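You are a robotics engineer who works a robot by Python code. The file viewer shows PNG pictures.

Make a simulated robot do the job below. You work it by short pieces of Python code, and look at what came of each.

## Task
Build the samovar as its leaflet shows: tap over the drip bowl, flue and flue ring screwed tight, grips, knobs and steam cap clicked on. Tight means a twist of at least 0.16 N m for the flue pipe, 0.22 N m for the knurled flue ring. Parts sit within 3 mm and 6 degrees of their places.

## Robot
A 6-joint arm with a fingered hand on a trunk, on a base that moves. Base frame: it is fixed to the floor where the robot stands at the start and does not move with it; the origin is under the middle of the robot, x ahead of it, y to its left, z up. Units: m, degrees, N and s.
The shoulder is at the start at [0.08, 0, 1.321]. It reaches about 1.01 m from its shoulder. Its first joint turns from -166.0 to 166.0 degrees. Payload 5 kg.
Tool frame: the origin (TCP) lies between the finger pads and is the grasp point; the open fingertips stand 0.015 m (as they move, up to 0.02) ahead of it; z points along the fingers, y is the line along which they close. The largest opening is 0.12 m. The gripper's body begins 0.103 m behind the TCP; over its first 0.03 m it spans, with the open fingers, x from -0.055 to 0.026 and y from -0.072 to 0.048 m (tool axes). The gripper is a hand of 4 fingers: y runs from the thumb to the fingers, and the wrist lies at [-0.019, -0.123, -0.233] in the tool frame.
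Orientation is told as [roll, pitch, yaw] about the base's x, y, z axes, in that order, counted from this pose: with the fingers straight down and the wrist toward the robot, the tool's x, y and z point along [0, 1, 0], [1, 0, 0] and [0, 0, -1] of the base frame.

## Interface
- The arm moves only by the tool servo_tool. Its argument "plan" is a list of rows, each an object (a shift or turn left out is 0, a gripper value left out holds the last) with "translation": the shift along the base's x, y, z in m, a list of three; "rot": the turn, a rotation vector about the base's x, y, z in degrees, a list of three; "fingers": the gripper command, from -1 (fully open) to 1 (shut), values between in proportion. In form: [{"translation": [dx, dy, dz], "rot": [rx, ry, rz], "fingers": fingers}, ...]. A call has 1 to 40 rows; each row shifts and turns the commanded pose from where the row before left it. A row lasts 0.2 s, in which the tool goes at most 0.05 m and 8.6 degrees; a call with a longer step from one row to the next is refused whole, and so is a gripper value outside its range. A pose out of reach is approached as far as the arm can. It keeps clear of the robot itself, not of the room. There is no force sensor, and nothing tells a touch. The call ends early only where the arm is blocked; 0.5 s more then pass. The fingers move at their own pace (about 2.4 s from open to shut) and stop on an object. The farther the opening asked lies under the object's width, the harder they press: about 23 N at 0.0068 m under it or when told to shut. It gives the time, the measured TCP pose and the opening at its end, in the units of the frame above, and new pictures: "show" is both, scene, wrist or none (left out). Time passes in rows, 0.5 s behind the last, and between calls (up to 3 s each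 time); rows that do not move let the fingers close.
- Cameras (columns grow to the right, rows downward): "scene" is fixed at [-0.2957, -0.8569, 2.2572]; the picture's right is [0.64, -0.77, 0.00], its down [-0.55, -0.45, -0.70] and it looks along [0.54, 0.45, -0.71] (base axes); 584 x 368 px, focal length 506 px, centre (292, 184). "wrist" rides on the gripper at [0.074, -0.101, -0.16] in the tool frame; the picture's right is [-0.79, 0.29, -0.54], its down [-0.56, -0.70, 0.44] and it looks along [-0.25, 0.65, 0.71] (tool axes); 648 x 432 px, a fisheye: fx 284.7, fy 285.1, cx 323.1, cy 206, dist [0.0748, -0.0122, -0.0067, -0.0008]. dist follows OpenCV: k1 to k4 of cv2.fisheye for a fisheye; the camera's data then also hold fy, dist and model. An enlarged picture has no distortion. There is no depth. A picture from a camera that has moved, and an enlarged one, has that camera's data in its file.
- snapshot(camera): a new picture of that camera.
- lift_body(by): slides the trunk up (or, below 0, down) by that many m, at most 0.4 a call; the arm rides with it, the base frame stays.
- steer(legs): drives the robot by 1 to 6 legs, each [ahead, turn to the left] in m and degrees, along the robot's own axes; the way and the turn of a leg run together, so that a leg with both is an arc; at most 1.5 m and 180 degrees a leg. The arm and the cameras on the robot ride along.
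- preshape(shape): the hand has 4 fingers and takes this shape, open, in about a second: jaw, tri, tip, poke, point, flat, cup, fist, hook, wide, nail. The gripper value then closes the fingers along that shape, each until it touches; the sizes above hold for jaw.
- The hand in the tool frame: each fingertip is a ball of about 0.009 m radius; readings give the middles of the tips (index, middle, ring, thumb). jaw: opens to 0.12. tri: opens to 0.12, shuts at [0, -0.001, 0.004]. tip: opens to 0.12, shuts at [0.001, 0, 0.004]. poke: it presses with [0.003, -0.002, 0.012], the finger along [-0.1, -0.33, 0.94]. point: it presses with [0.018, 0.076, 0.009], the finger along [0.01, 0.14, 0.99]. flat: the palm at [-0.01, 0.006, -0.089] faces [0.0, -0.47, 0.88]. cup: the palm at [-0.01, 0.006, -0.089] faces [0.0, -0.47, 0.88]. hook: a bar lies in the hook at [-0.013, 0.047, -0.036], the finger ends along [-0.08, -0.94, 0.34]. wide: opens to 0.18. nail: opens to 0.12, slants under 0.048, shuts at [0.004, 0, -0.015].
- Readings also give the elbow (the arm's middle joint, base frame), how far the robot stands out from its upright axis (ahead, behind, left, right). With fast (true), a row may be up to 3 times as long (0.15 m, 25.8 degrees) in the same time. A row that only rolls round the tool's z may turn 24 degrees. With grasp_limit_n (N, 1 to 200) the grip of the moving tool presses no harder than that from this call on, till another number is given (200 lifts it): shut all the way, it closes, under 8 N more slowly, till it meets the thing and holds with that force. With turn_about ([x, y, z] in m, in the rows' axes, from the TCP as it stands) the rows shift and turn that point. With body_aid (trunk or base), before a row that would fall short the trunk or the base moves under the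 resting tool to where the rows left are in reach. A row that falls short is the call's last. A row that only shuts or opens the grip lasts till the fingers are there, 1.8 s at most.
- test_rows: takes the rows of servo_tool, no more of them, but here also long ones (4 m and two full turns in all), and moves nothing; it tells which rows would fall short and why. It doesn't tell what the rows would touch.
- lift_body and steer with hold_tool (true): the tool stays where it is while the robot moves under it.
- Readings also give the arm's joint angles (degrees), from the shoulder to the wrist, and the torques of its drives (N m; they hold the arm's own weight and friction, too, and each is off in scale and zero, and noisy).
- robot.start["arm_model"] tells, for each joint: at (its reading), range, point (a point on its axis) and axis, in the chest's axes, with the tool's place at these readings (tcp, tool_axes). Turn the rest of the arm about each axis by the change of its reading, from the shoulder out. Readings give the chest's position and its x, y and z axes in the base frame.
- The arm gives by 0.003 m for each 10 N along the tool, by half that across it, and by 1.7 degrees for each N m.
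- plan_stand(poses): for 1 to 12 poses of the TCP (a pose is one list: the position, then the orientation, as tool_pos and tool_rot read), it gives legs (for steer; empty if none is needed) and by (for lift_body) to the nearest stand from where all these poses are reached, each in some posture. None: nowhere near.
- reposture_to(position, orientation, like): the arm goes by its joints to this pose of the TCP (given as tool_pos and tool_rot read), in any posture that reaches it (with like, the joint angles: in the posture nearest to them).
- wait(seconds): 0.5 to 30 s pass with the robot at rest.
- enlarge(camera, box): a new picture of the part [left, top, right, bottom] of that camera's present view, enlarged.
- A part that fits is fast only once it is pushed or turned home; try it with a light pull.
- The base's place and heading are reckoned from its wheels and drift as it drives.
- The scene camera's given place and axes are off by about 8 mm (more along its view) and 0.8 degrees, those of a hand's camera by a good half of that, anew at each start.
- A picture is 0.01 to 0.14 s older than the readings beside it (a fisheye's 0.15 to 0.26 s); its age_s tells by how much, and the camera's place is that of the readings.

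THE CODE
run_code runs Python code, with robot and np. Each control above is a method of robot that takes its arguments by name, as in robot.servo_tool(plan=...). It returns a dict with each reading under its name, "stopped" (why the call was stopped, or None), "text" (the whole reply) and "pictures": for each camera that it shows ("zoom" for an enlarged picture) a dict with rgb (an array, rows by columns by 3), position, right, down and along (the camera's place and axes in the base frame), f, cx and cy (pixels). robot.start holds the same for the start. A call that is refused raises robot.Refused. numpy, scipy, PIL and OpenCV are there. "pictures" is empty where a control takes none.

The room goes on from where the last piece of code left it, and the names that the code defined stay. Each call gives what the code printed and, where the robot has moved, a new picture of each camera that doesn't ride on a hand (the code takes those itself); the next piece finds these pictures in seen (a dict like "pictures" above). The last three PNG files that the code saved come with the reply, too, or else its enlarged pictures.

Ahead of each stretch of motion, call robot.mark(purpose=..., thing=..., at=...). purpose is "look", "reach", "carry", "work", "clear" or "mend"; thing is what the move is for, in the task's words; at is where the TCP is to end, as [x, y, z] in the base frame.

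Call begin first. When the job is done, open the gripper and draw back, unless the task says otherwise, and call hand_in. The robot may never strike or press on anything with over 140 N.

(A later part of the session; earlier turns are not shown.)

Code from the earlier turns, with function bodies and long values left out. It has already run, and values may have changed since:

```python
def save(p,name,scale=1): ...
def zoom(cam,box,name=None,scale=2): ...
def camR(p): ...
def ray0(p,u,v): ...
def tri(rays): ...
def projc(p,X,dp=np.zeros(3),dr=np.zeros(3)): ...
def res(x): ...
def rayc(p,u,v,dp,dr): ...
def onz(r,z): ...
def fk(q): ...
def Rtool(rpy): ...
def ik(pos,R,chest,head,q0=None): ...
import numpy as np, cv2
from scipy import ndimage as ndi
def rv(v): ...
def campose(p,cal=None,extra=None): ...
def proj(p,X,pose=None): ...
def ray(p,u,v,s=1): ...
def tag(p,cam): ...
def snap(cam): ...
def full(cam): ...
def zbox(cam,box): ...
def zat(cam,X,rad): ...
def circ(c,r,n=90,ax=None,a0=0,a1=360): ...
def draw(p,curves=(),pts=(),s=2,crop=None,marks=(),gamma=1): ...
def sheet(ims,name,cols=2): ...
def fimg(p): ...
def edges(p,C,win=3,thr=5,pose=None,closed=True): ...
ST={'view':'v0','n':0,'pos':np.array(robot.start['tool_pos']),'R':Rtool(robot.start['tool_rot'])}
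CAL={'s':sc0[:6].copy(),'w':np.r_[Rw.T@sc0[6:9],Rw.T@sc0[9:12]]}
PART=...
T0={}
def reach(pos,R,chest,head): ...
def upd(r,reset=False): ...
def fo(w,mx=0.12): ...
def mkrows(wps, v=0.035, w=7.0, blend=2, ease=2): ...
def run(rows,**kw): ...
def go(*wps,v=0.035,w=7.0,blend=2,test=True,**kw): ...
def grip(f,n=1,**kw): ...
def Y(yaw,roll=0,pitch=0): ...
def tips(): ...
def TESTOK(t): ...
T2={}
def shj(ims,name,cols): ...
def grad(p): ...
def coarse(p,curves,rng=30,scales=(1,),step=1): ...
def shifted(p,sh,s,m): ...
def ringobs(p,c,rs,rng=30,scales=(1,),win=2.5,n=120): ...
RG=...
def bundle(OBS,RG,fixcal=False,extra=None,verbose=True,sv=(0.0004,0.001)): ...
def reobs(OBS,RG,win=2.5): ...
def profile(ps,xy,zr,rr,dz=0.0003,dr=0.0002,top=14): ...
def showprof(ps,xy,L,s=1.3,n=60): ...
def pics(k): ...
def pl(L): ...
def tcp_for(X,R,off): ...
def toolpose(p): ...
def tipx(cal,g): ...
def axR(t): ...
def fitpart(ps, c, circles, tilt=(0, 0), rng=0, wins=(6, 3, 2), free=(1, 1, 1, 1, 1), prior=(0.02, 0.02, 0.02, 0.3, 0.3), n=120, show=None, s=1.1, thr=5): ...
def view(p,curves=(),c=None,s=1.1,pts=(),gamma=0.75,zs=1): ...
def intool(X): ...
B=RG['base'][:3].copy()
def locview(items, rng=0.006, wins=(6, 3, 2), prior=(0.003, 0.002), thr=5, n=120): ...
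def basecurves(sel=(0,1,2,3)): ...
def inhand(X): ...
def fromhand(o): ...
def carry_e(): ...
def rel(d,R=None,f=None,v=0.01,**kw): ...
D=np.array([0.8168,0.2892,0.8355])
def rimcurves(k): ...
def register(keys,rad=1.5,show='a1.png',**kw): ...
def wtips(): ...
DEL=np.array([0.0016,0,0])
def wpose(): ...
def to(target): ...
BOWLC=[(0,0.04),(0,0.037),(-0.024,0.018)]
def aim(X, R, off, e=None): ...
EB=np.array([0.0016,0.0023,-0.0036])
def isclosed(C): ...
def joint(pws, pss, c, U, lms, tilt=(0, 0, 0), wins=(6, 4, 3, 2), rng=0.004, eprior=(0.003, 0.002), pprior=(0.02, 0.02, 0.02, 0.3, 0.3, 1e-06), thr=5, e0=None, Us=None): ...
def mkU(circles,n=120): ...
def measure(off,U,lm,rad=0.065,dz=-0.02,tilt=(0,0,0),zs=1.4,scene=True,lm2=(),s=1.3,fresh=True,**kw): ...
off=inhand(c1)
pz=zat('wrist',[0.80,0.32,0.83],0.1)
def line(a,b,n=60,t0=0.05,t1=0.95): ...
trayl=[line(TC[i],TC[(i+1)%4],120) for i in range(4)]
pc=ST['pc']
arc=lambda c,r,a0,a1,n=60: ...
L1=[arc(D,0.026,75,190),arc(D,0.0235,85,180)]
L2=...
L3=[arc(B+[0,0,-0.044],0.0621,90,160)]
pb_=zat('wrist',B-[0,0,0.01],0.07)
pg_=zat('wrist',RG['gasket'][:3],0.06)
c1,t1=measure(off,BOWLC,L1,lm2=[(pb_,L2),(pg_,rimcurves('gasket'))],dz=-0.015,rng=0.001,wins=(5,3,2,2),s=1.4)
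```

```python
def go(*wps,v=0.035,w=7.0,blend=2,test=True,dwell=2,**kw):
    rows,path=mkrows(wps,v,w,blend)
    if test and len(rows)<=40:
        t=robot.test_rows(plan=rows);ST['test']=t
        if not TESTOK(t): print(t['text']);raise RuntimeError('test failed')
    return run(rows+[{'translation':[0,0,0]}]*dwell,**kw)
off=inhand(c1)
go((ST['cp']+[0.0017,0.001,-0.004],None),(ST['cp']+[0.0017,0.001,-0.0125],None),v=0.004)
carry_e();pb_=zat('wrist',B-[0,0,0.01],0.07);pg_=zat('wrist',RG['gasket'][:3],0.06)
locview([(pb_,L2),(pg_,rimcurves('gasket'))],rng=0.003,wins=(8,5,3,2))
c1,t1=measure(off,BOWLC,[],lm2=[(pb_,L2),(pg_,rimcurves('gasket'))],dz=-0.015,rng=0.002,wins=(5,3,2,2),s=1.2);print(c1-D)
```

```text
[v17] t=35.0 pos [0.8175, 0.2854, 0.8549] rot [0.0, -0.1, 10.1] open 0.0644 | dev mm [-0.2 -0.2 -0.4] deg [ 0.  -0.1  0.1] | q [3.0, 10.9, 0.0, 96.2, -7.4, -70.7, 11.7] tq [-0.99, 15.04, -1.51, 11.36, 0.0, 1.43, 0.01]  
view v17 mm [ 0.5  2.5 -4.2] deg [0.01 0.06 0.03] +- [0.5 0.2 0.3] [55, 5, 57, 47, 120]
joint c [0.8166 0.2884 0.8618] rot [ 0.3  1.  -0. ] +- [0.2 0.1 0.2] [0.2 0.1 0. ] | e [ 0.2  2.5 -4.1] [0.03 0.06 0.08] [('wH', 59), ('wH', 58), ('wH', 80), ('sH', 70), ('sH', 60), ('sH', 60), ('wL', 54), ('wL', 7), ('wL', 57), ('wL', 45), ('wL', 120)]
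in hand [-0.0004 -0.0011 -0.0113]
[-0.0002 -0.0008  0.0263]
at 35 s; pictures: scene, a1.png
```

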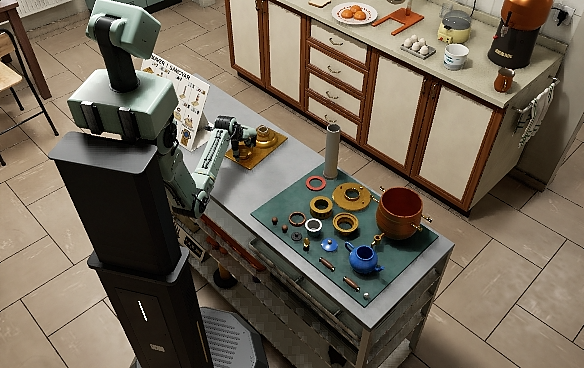

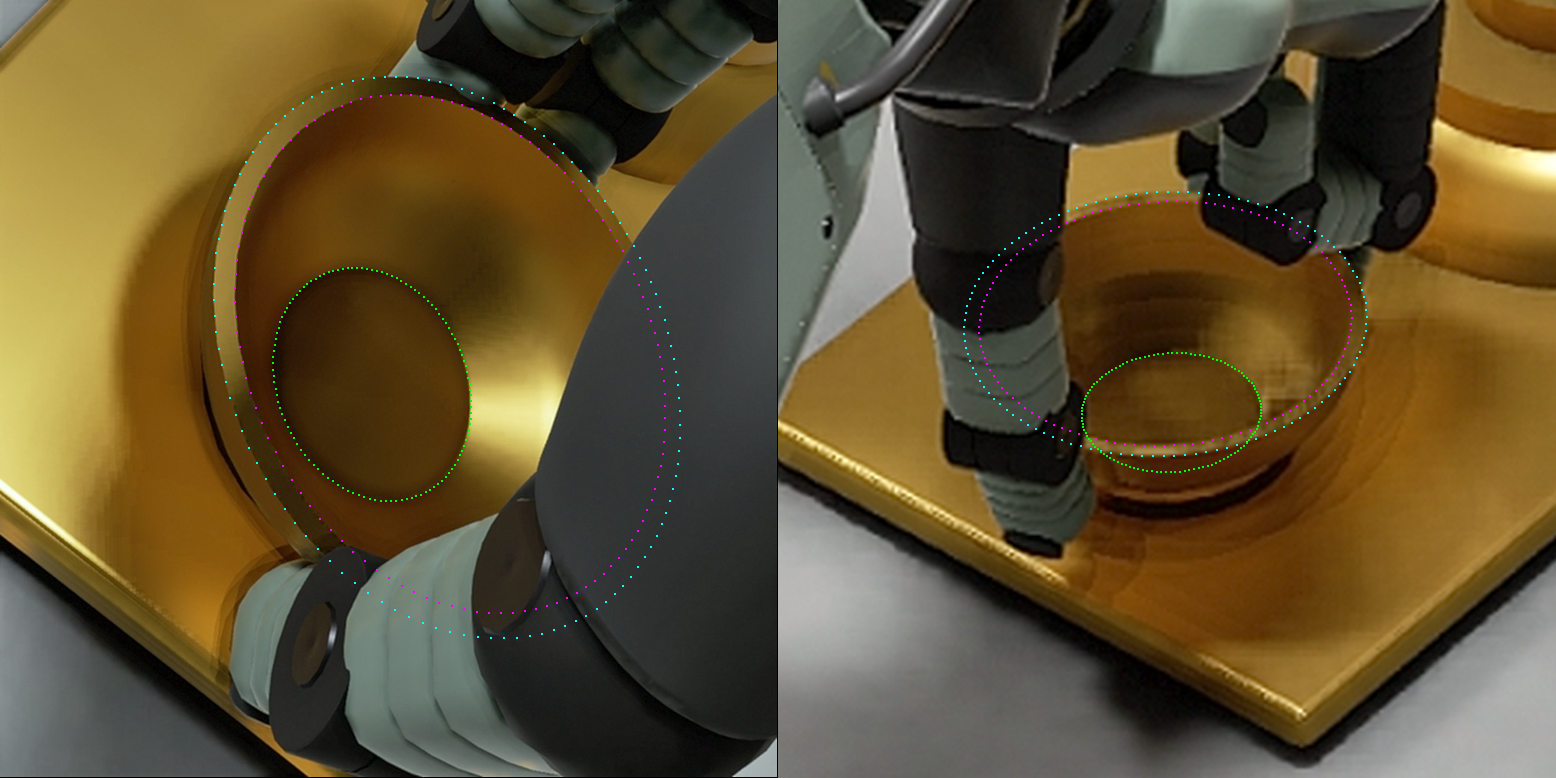

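```python
robot.mark(purpose='clear',thing='drip bowl',at=(ST['cp']+[0,0,0.05]).tolist())
grip(fo(0.092))
go((ST['cp']+[0,0,0.025],None,None,0.015),(ST['cp']+[0,-0.01,0.055],None),v=0.025)
carry_e();pb_=zat('wrist',B-[0,0,0.01],0.07);pg_=zat('wrist',RG['gasket'][:3],0.06)
locview([(pb_,L2),(pg_,rimcurves('gasket'))],rng=0.003,wins=(8,5,3,2))
c1,t1=measure(inhand(c1),BOWLC,[],lm2=[(pb_,L2),(pg_,rimcurves('gasket'))],dz=-0.015,rng=0.002,wins=(5,3,2,2),s=1.0);print(c1-D);BOWL=c1.copy()
pgr=pics('grate')
cg,_=fitpart(pgr,[0.617,-0.153,0.837],[(0,0.0195)],rng=0.008,free=(1,1,1,0,0))
L=profile(pgr,cg[:2],(0.82,0.86),(0.003,0.023),top=8);print(pl(L))
sheet(showprof(pgr[:2],cg[:2],L[:6],s=1.4),'a2.png')
```

```text
[v18] t=36.5 pos [0.8175, 0.2855, 0.8545] rot [0.0, -0.1, 10.1] open 0.0931 | dev mm [-0.2 -0.1 -0.8] deg [ 0.  -0.1  0.1] | q [3.0, 10.9, 0.0, 96.1, -7.4, -70.7, 11.7] tq [-0.48, 15.19, -1.33, 11.07, -0.07, 1.44, 0.06]  
[v19] t=38.0 pos [0.8186, 0.2747, 0.9114] rot [0.0, -0.1, 10.1] open 0.0932 | dev mm [ 0.9 -0.9  1.1] deg [ 0.  -0.1  0.1] | q [4.3, 12.5, 0.0, 103.7, -6.3, -79.6, 9.4] tq [-0.75, 16.18, -0.48, 10.99, -0.04, 1.51, -0.03]  
view v19 mm [ 0.8  2.4 -3.6] deg [-0.    0.05  0.01] +- [0.4 0.2 0.3] [56, 6, 60, 47, 120]
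joint c [0.8164 0.2884 0.8614] rot [ 0.  -0.1 -0. ] +- [0.2 0.1 0.2] [0.2 0.1 0. ] | e [ 0.7  2.3 -3.5] [0.01 0.06 0.02] [('wH', 86), ('wH', 84), ('wH', 77), ('sH', 80), ('sH', 102), ('sH', 53), ('wL', 56), ('wL', 6), ('wL', 60), ('wL', 45), ('wL', 120)]
in hand [ 0.0101 -0.0005  0.0451]
[-0.0004 -0.0008  0.0259]
fit c [ 0.6133 -0.1544  0.8367] tilt [-0. -0.] +- [0.1 0.1 0.2] [0. 0.] [('s', 84), ('w', 42), ('w', 93)]
[(0.8371, 0.0192, 0.85), (0.8518, 0.005, 0.82), (0.8224, 0.0192, 0.39), (0.8254, 0.0212, 0.39), (0.8374, 0.0062, 0.3), (0.8419, 0.0226, 0.26), (0.8461, 0.0066, 0.23), (0.8338, 0.0074, 0.23)]
at 38 s; pictures: scene, a1.png, a2.png
```

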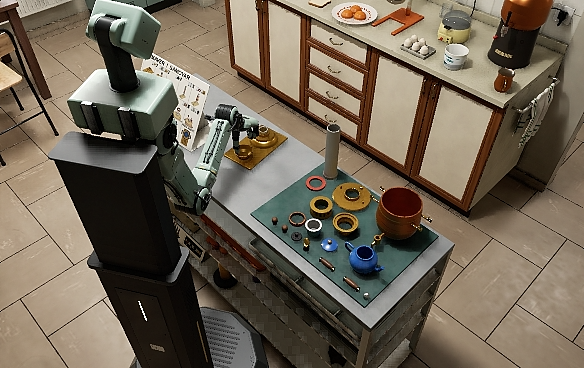

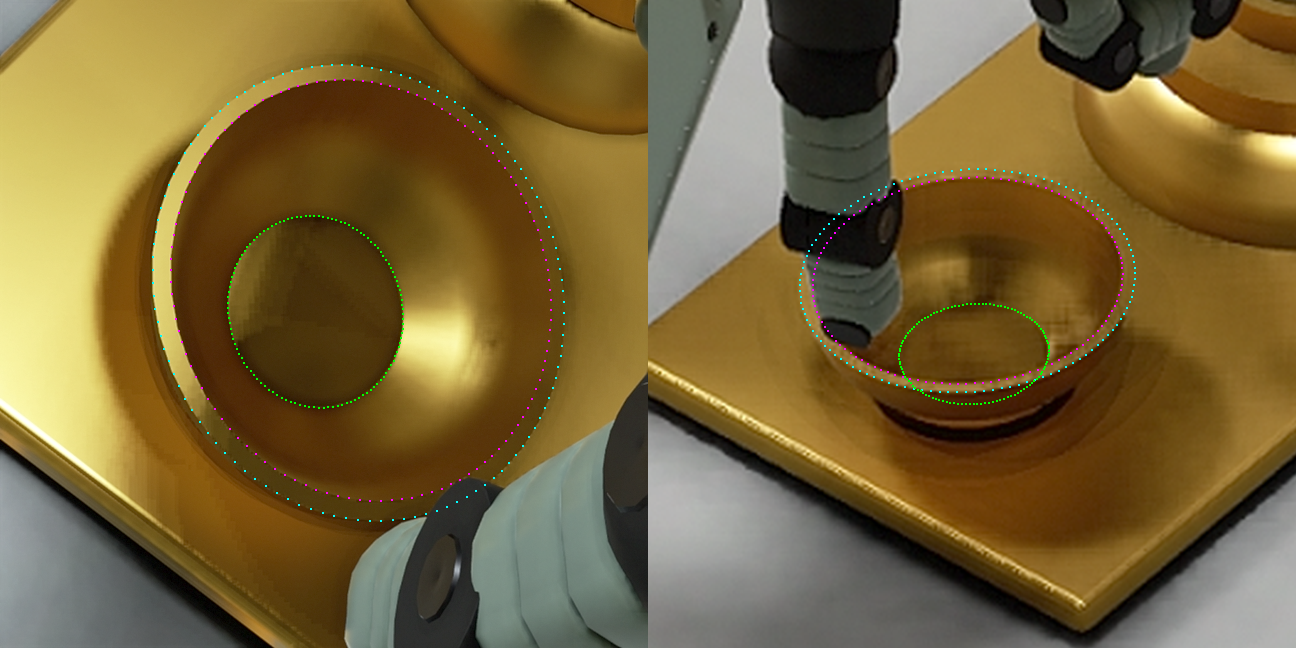

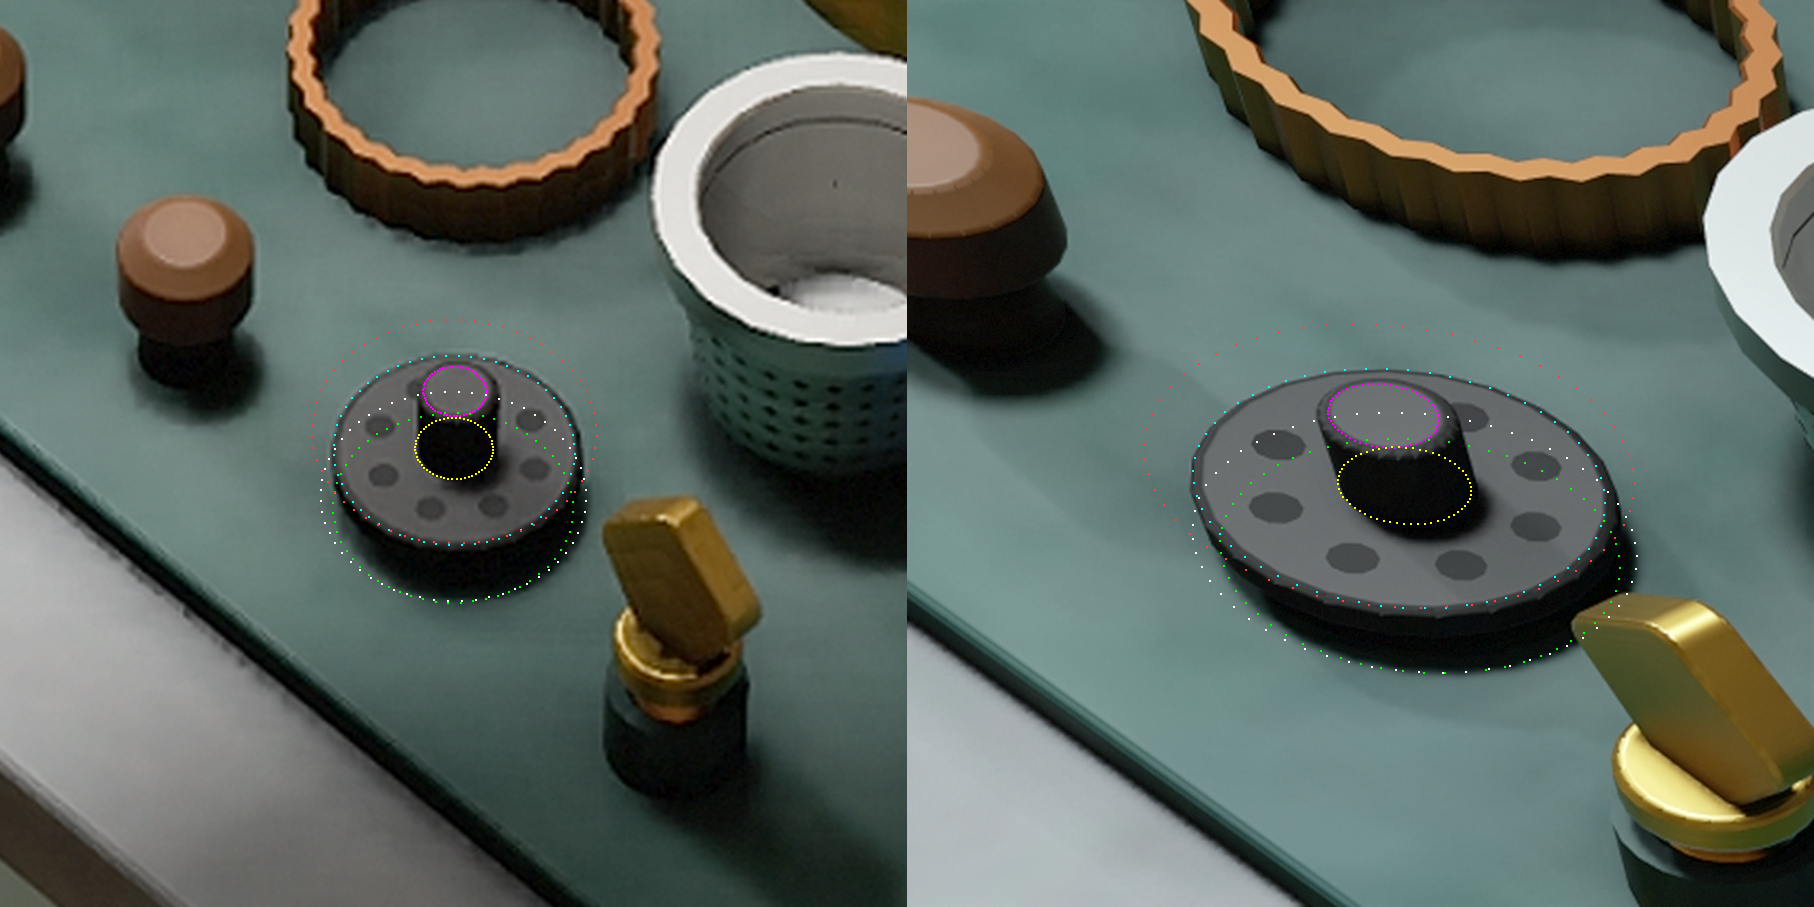

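```python
p,R=wpose();ph_=zat('scene',p+[0,0,0.05],0.08)
g=[p+R@np.array([-0.043,y,z]) for y in np.arange(-0.02,0.081,0.02) for z in np.arange(-0.1,0.001,0.02)]
im=draw(ph_,[np.array([p+R@np.array([-0.043,y,z]) for z in np.arange(-0.1,0.001,0.002)]) for y in (0,0.02,0.04,0.06)]+[np.array([p+R@np.array([-0.043,y,z]) for y in np.arange(-0.02,0.07,0.002)]) for z in (-0.02,-0.04,-0.06,-0.08)],pts=wtips(),s=3,gamma=0.6);im.save('a1.png')
print(ST['r']['fingertips'])
pk=[T0['key','scene'],T2['key','scene'],T0['key','wrist']]
for k,z in (('knob1',0.857),('knob2',0.857)):
    ps2=[T2[k,'scene'],T0[k,'wrist']]
    X=onz(ray(ps2[0],292,184),0.85)
    c,_=fitpart(ps2,np.array(PART[k][:3])+[0.005,0.009,0.006],[(0,0.0065)],rng=0.008,free=(1,1,1,0,0));RG[k]=np.r_[c,0.0065]
    print(k,pl(profile(ps2,c[:2],(0.82,0.865),(0.003,0.014),top=7)))
```

```text
[[0.0112, 0.0555, 0.0056], [-0.0103, 0.0544, 0.0049], [-0.0334, -0.0092, -0.0659], [0.0002, -0.0559, 0.0044]]
fit c [ 0.6146 -0.0508  0.857 ] tilt [ 0. -0.] +- [0.3 0.4 0.5] [0. 0.] [('s', 120), ('w', 120)]
knob1 [(0.8569, 0.0066, 0.87), (0.8533, 0.0108, 0.79), (0.823, 0.011, 0.51), (0.8428, 0.0112, 0.36), (0.8269, 0.0078, 0.24), (0.8458, 0.0036, 0.22), (0.8356, 0.0056, 0.16)]
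fit c [ 0.6081 -0.1037  0.8573] tilt [ 0. -0.] +- [0.3 0.4 0.6] [0. 0.] [('s', 118), ('w', 120)]
knob2 [(0.8572, 0.0066, 0.92), (0.8536, 0.0108, 0.79), (0.8224, 0.0112, 0.43), (0.8425, 0.011, 0.36), (0.8275, 0.0078, 0.24), (0.8452, 0.0038, 0.23), (0.82, 0.0056, 0.13)]
at 38 s; pictures: a1.png
```

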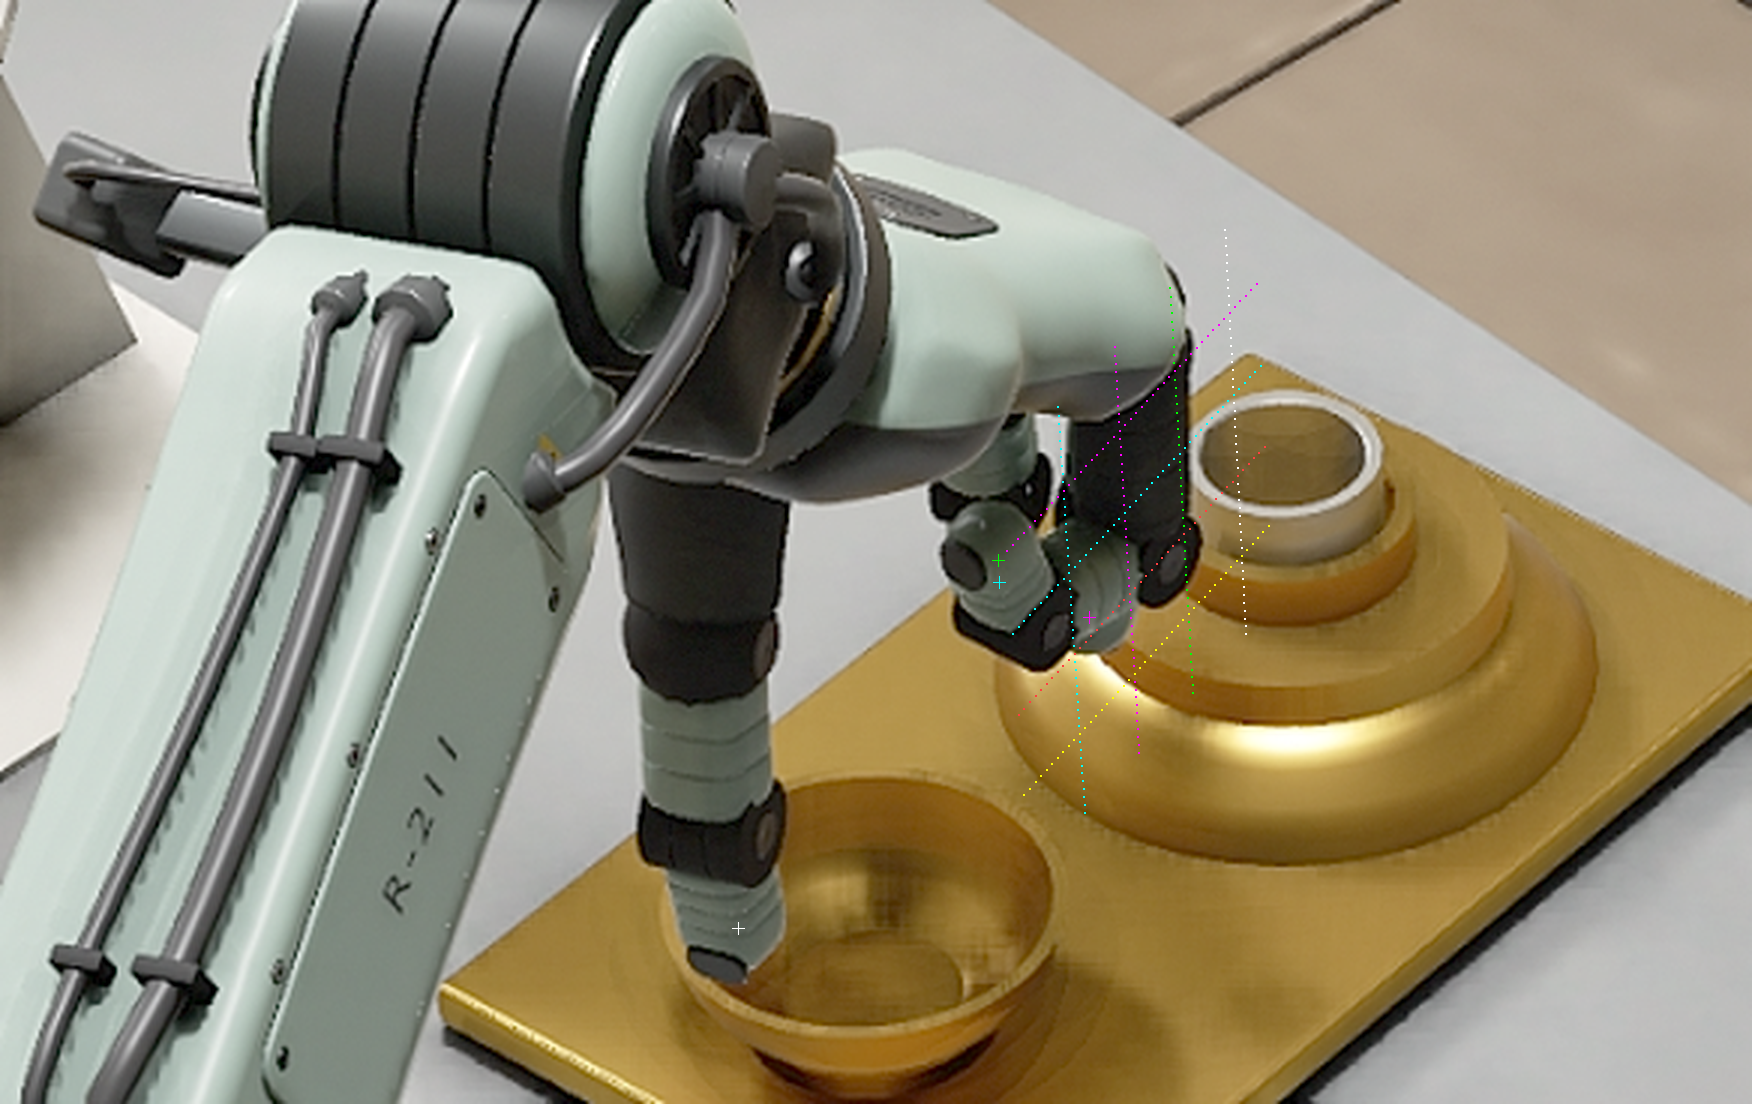

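```python
RG['grate']=np.array([0.6133,-0.1544,0.837,0.0193]);G=RG['grate'][:3]
ED=np.array([0.0011,0.0020,-0.0035])
def cmd(X,R): # command for the true TCP at X, by the usual offset
    return np.array(X,float)-ED-R@DEL
Rg=Y(45)
robot.mark(purpose='reach',thing='grate',at=[G[0],G[1],0.851])
go(([0.76,0.15,0.96],Y(18),fo(0.032)),(cmd([G[0]+0.01,G[1]+0.02,0.95],Rg),Rg),(cmd([G[0],G[1],0.875],Rg),Rg,None,0.025),v=0.042)
CAL[ST['view']]=np.r_[ED,0,0,0]
it=register(['grate','knob2','knob1'],rng=0.003);print(ST['r']['fingertips'])
```

```text
would fall short: row 12, 13 (row 12: joint 5 at its end (1 is at the shoulder); short by 0.011 m and 1.0 degrees; another posture of the arm reaches the last pose; with body_aid the robot looks for a place from which the rows are in reach)
fingertips at the last pose, as now bent (base frame): [[0.644, -0.111, 0.874], [0.659, -0.127, 0.874], [0.63, -0.187, 0.945], [0.573, -0.197, 0.875]]
Traceback (most recent call last):
  File "code43", line 8, in <module>
    go(([0.76,0.15,0.96],Y(18),fo(0.032)),(cmd([G[0]+0.01,G[1]+0.02,0.95],Rg),Rg),(cmd([G[0],G[1],0.875],Rg),Rg,None,0.025),v=0.042)
    ~~^^^^^^^^^^^^^^^^^^^^^^^^^^^^^^^^^^^^^^^^^^^^^^^^^^^^^^^^^^^^^^^^^^^^^^^^^^^^^^^^^^^^^^^^^^^^^^^^^^^^^^^^^^^^^^^^^^^^^^^^^^^^^^
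  File "code40", line 6, in go
    if not TESTOK(t): print(t['text']);raise RuntimeError('test failed')
                                       ^^^^^^^^^^^^^^^^^^^^^^^^^^^^^^^^^
RuntimeError: test failed
at 38 s; pictures: scene
```

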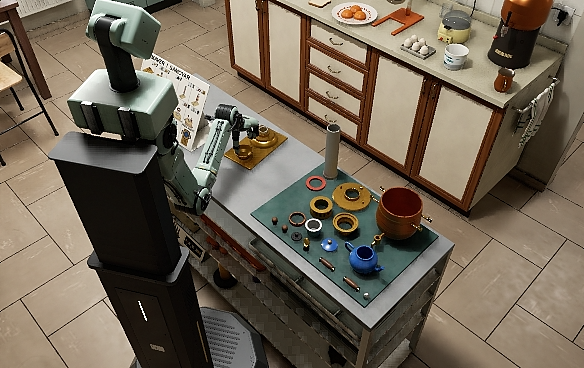

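```python
Rg=Y(40)
go(([0.76,0.15,0.95],Y(15),fo(0.032)),(cmd([G[0]+0.01,G[1]+0.02,0.93],Rg),Y(28)),(cmd([G[0],G[1],0.875],Rg),Rg,None,0.022),v=0.042)
CAL[ST['view']]=np.r_[ED,0,0,0]
it=register(['grate','knob2','knob1'],rng=0.003);print(ST['r']['fingertips'],ST['r']['elbow'])
```

```text
[v20] t=41.7 pos [0.6132, -0.1568, 0.8793] rot [0.2, -0.3, 39.7] open 0.031 | dev mm [-0.   0.8  0.8] deg [ 0.3 -0.1 -0.3] | q [77.6, 6.6, 0.0, 105.9, 39.9, -109.4, -77.8] tq [-0.72, 10.84, -0.5, 10.59, 1.3, 0.42, 0.19]  
view v20 mm [ 1.4  0.4 -2.5] deg [-0.07 -0.    0.12] +- [0.2 0.1 0.4] [6, 115, 116]
hand at [ 0.6128 -0.1557  0.8754]
[[0.0106, 0.0248, 0.0052], [-0.011, 0.0246, 0.0045], [-0.0328, -0.0079, -0.0655], [-0.0006, -0.0251, 0.0035]] [0.3304, 0.0109, 1.0205]
at 42 s; pictures: scene, a1.png
```

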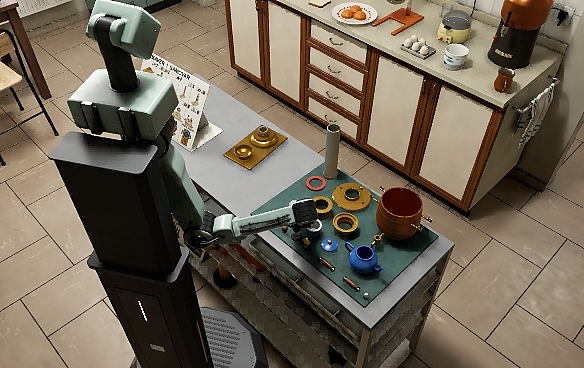

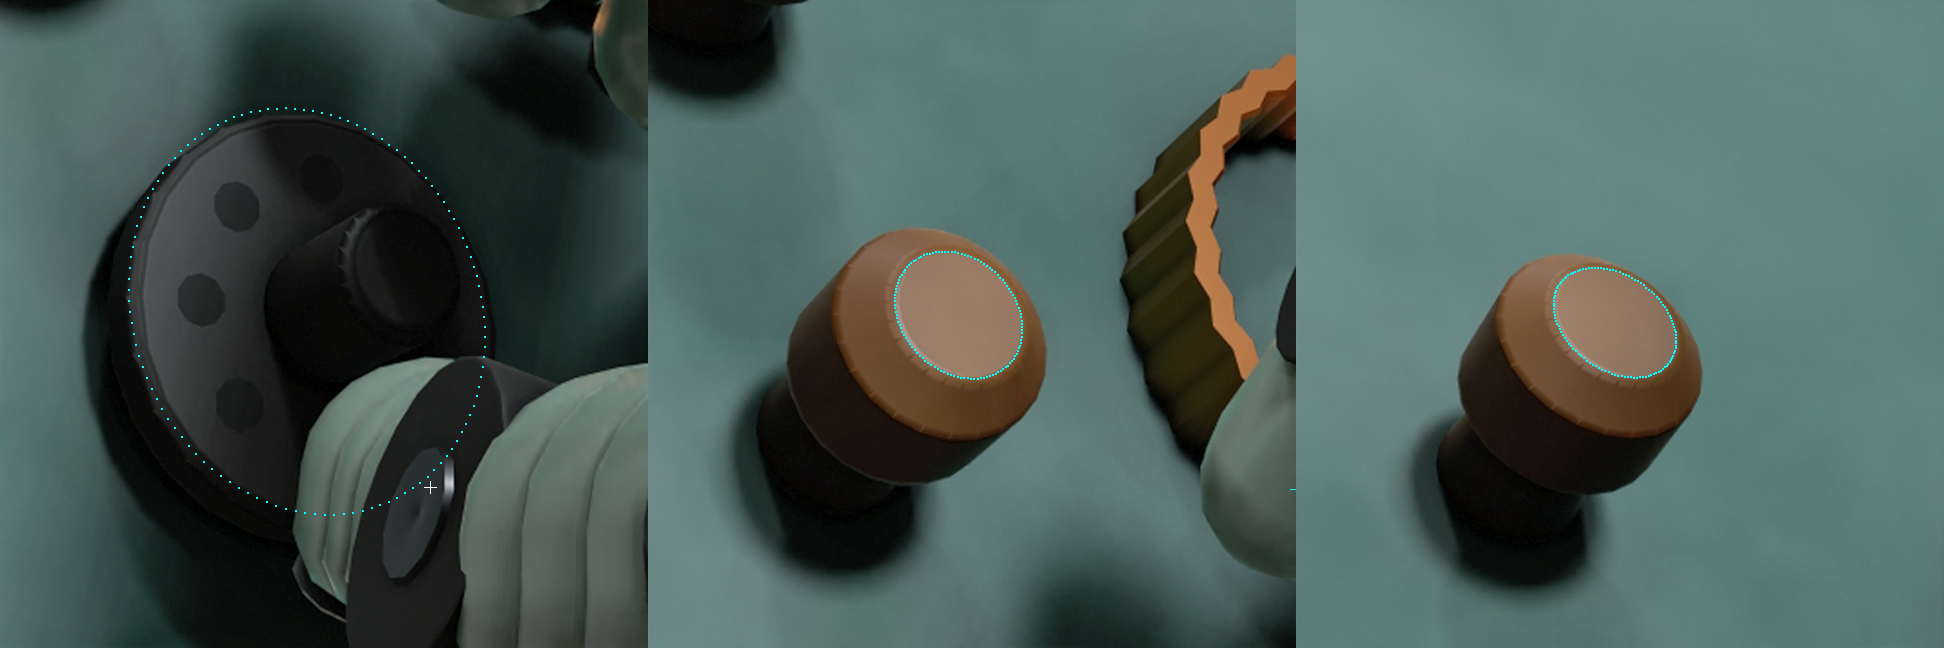

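```python
def fimg(p):
    if 'fl' not in p: p['fl']=ndi.gaussian_filter(np.sqrt(p['rgb'].astype(np.float32))*20,(0.8,0.8,0))
    return p['fl']
pg_=it[0][0];pg_.pop('fl',None)
GRC=[(0,0.019),(0.0148,0.005)]
c,t=fitpart([pg_],G,GRC,rng=0.002,free=(1,1,1,0,0),prior=(0.003,0.003,0.0005,1,1),thr=2.5,show='a1.png',s=1.3)
print(inhand(c),wpose()[0])
```

```text
fit c [ 0.614  -0.1555  0.837 ] tilt [-0. -0.] +- [0.2 0.1 0.3] [0. 0.] [('w', 67), ('w', 57)]
[-0.0007  0.0008  0.0384] [ 0.6128 -0.1557  0.8754]
at 42 s; pictures: a1.png
```

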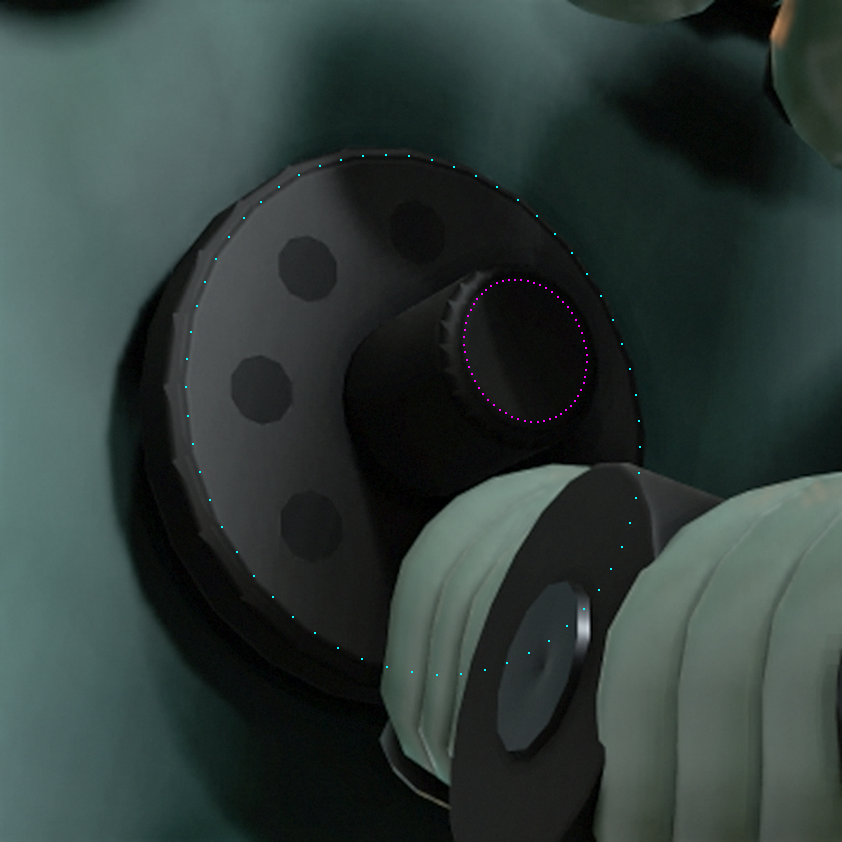

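```python
G=c.copy();pg=to(tcp_for([G[0],G[1],0.8510],Rg,[0,0.0018,0]))
go((pg+[0,0,0.008],None),(pg,None,fo(0.022),0.006),v=0.014,dwell=0)
r=grip(1,grasp_limit_n=5);print(r['fingertips'])
carry_e();pk1=zat('wrist',RG['knob1'][:3],0.025);pk2=zat('wrist',RG['knob2'][:3],0.025);locview([(pk1,rimcurves('knob1')),(pk2,rimcurves('knob2'))],rng=0.003)
c1,t1=measure(inhand(G),GRC,[],scene=False,rad=0.035,dz=0.003,rng=0.003,thr=2.5,eprior=(1e-5,1e-5));print(wpose()[0])
```

```text
[v21] t=43.2 pos [0.6121, -0.1582, 0.8546] rot [0.2, -0.3, 39.7] open 0.023 | dev mm [-1.   0.3  0.5] deg [ 0.3 -0.1 -0.3] | q [77.7, 5.9, 0.0, 102.5, 39.0, -106.3, -80.6] tq [-0.55, 11.13, -1.29, 10.18, 1.43, 0.4, -0.04]  
[v22] t=44.3 pos [0.6123, -0.158, 0.8551] rot [0.2, -0.3, 39.7] open 0.0086 | dev mm [-0.8  0.5  1. ] deg [ 0.3 -0.1 -0.3] | q [77.7, 5.9, 0.0, 102.6, 39.1, -106.3, -80.5] tq [-0.93, 10.99, -1.49, 9.3, 1.09, 0.07, 0.03]  
[[0.0113, 0.0173, 0.0054], [-0.0105, 0.0084, 0.0049], [-0.0333, -0.0071, -0.066], [0.0008, -0.0167, 0.0031]]
view v22 mm [ 2.7 -0.2 -3.5] deg [-0.07  0.03  0.09] +- [0.3 0.1 0.3] [91, 114]
joint c [ 0.6129 -0.1566  0.838 ] rot [-1.3  0.1 -0. ] +- [0.4 0.1 0.5] [0.3 0.3 0. ] | e [ 2.7 -0.2 -3.5] [-0.07  0.03  0.09] [('wH', 42), ('wH', 69)]
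in hand [-0.      0.0003  0.0136]
[ 0.6127 -0.1568  0.8516]
at 44 s; pictures: scene, a1.png
```

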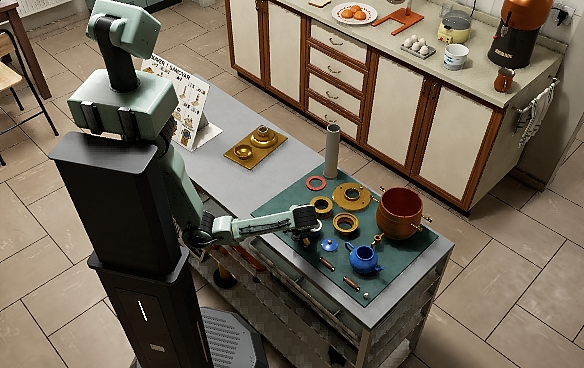

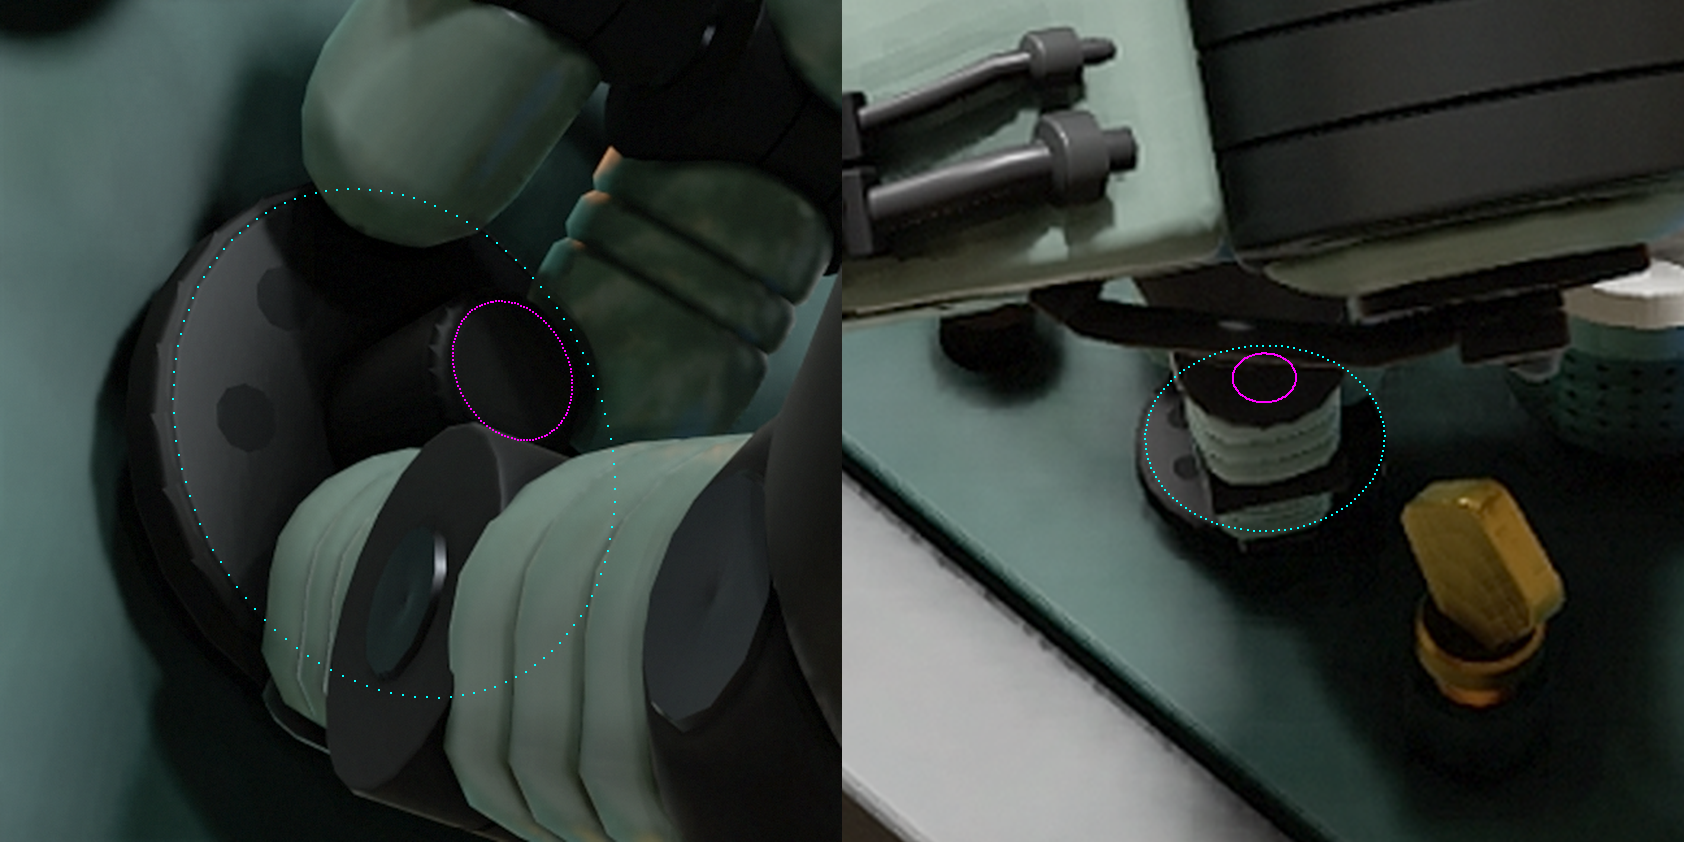

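```python
robot.mark(purpose='carry',thing='grate',at=[B[0],B[1],0.908])
rel([0,0,0.006],v=0.002);print(ST['r']['fingertips'])
carry_e();c1,t1=measure(inhand(G)*[1,1,0]+[0,0,0.0145],GRC,[],scene=False,rad=0.035,dz=0.003,rng=0.004,thr=2.5,eprior=(1e-5,1e-5));print(wpose()[0])
```

```text
[v23] t=46.2 pos [0.6137, -0.159, 0.8609] rot [0.2, -0.2, 39.7] open 0.0055 | dev mm [ 0.6 -0.5  0.8] deg [ 0.3 -0.  -0.3] | q [77.7, 6.1, 0.0, 103.2, 39.2, -107.0, -80.0] tq [-1.06, 12.49, -0.52, 10.8, 1.41, 0.36, -0.05]  
[[0.0122, 0.0144, 0.0045], [-0.0115, 0.007, 0.0041], [-0.033, -0.006, -0.0739], [0.0002, -0.0116, 0.0035]]
joint c [ 0.6136 -0.156   0.8354] rot [-0.2  1.1 -0. ] +- [0.4 0.1 0.5] [0.4 0.4 0. ] | e [ 2.7 -0.2 -3.5] [-0.07  0.03  0.09] [('wH', 40), ('wH', 43)]
in hand [-0.0001 -0.0001  0.0208]
[ 0.6136 -0.1559  0.8562]
at 46 s; pictures: scene, a1.png
```

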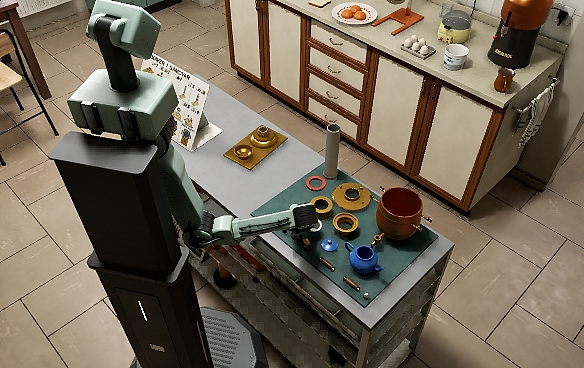

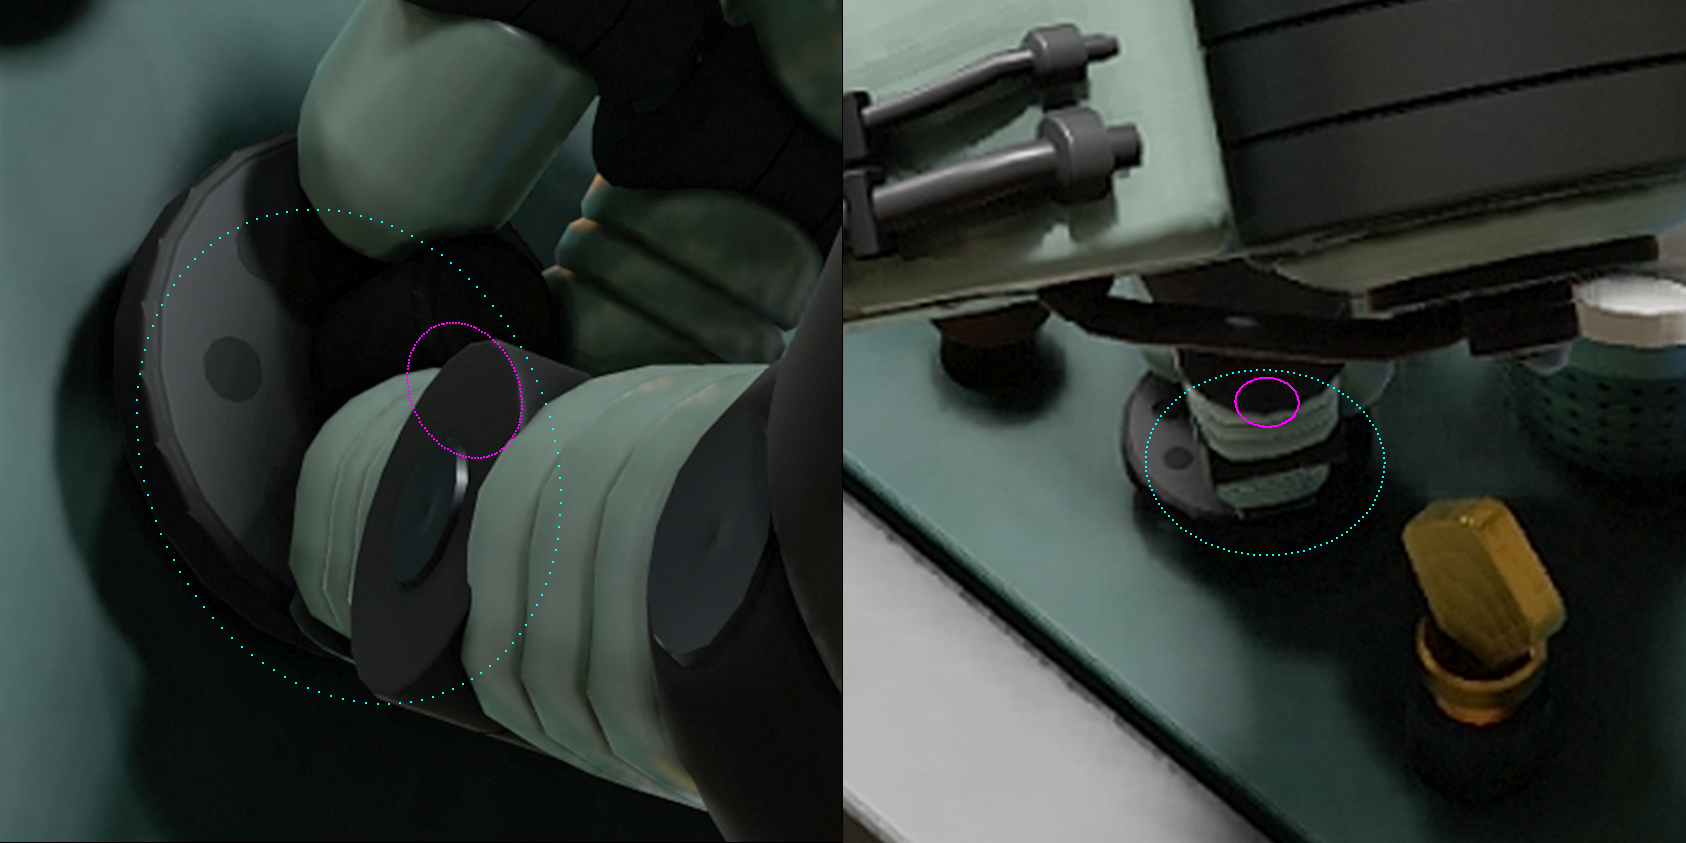

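```python
c1,t1=measure(np.array([0.002,0.004,0.0136]),[(0,0.019)],[],scene=False,rad=0.035,dz=0.003,rng=0.002,thr=2.5,eprior=(1e-5,1e-5),fresh=False,pprior=(0.004,0.004,0.001,0.1,0.1,1e-6));print(wpose()[0])
draw(ST['pc'],s=1.6,gamma=0.45).save('a2.png')
```

```text
joint c [ 0.6137 -0.1521  0.8422] rot [ 0.5  1.4 -0. ] +- [0.6 0.1 0.8] [0.8 0.5 0. ] | e [ 2.7 -0.2 -3.5] [-0.07  0.03  0.09] [('wH', 47)]
in hand [0.0028 0.0024 0.014 ]
[ 0.6136 -0.1559  0.8562]
at 46 s; pictures: a1.png, a2.png
```

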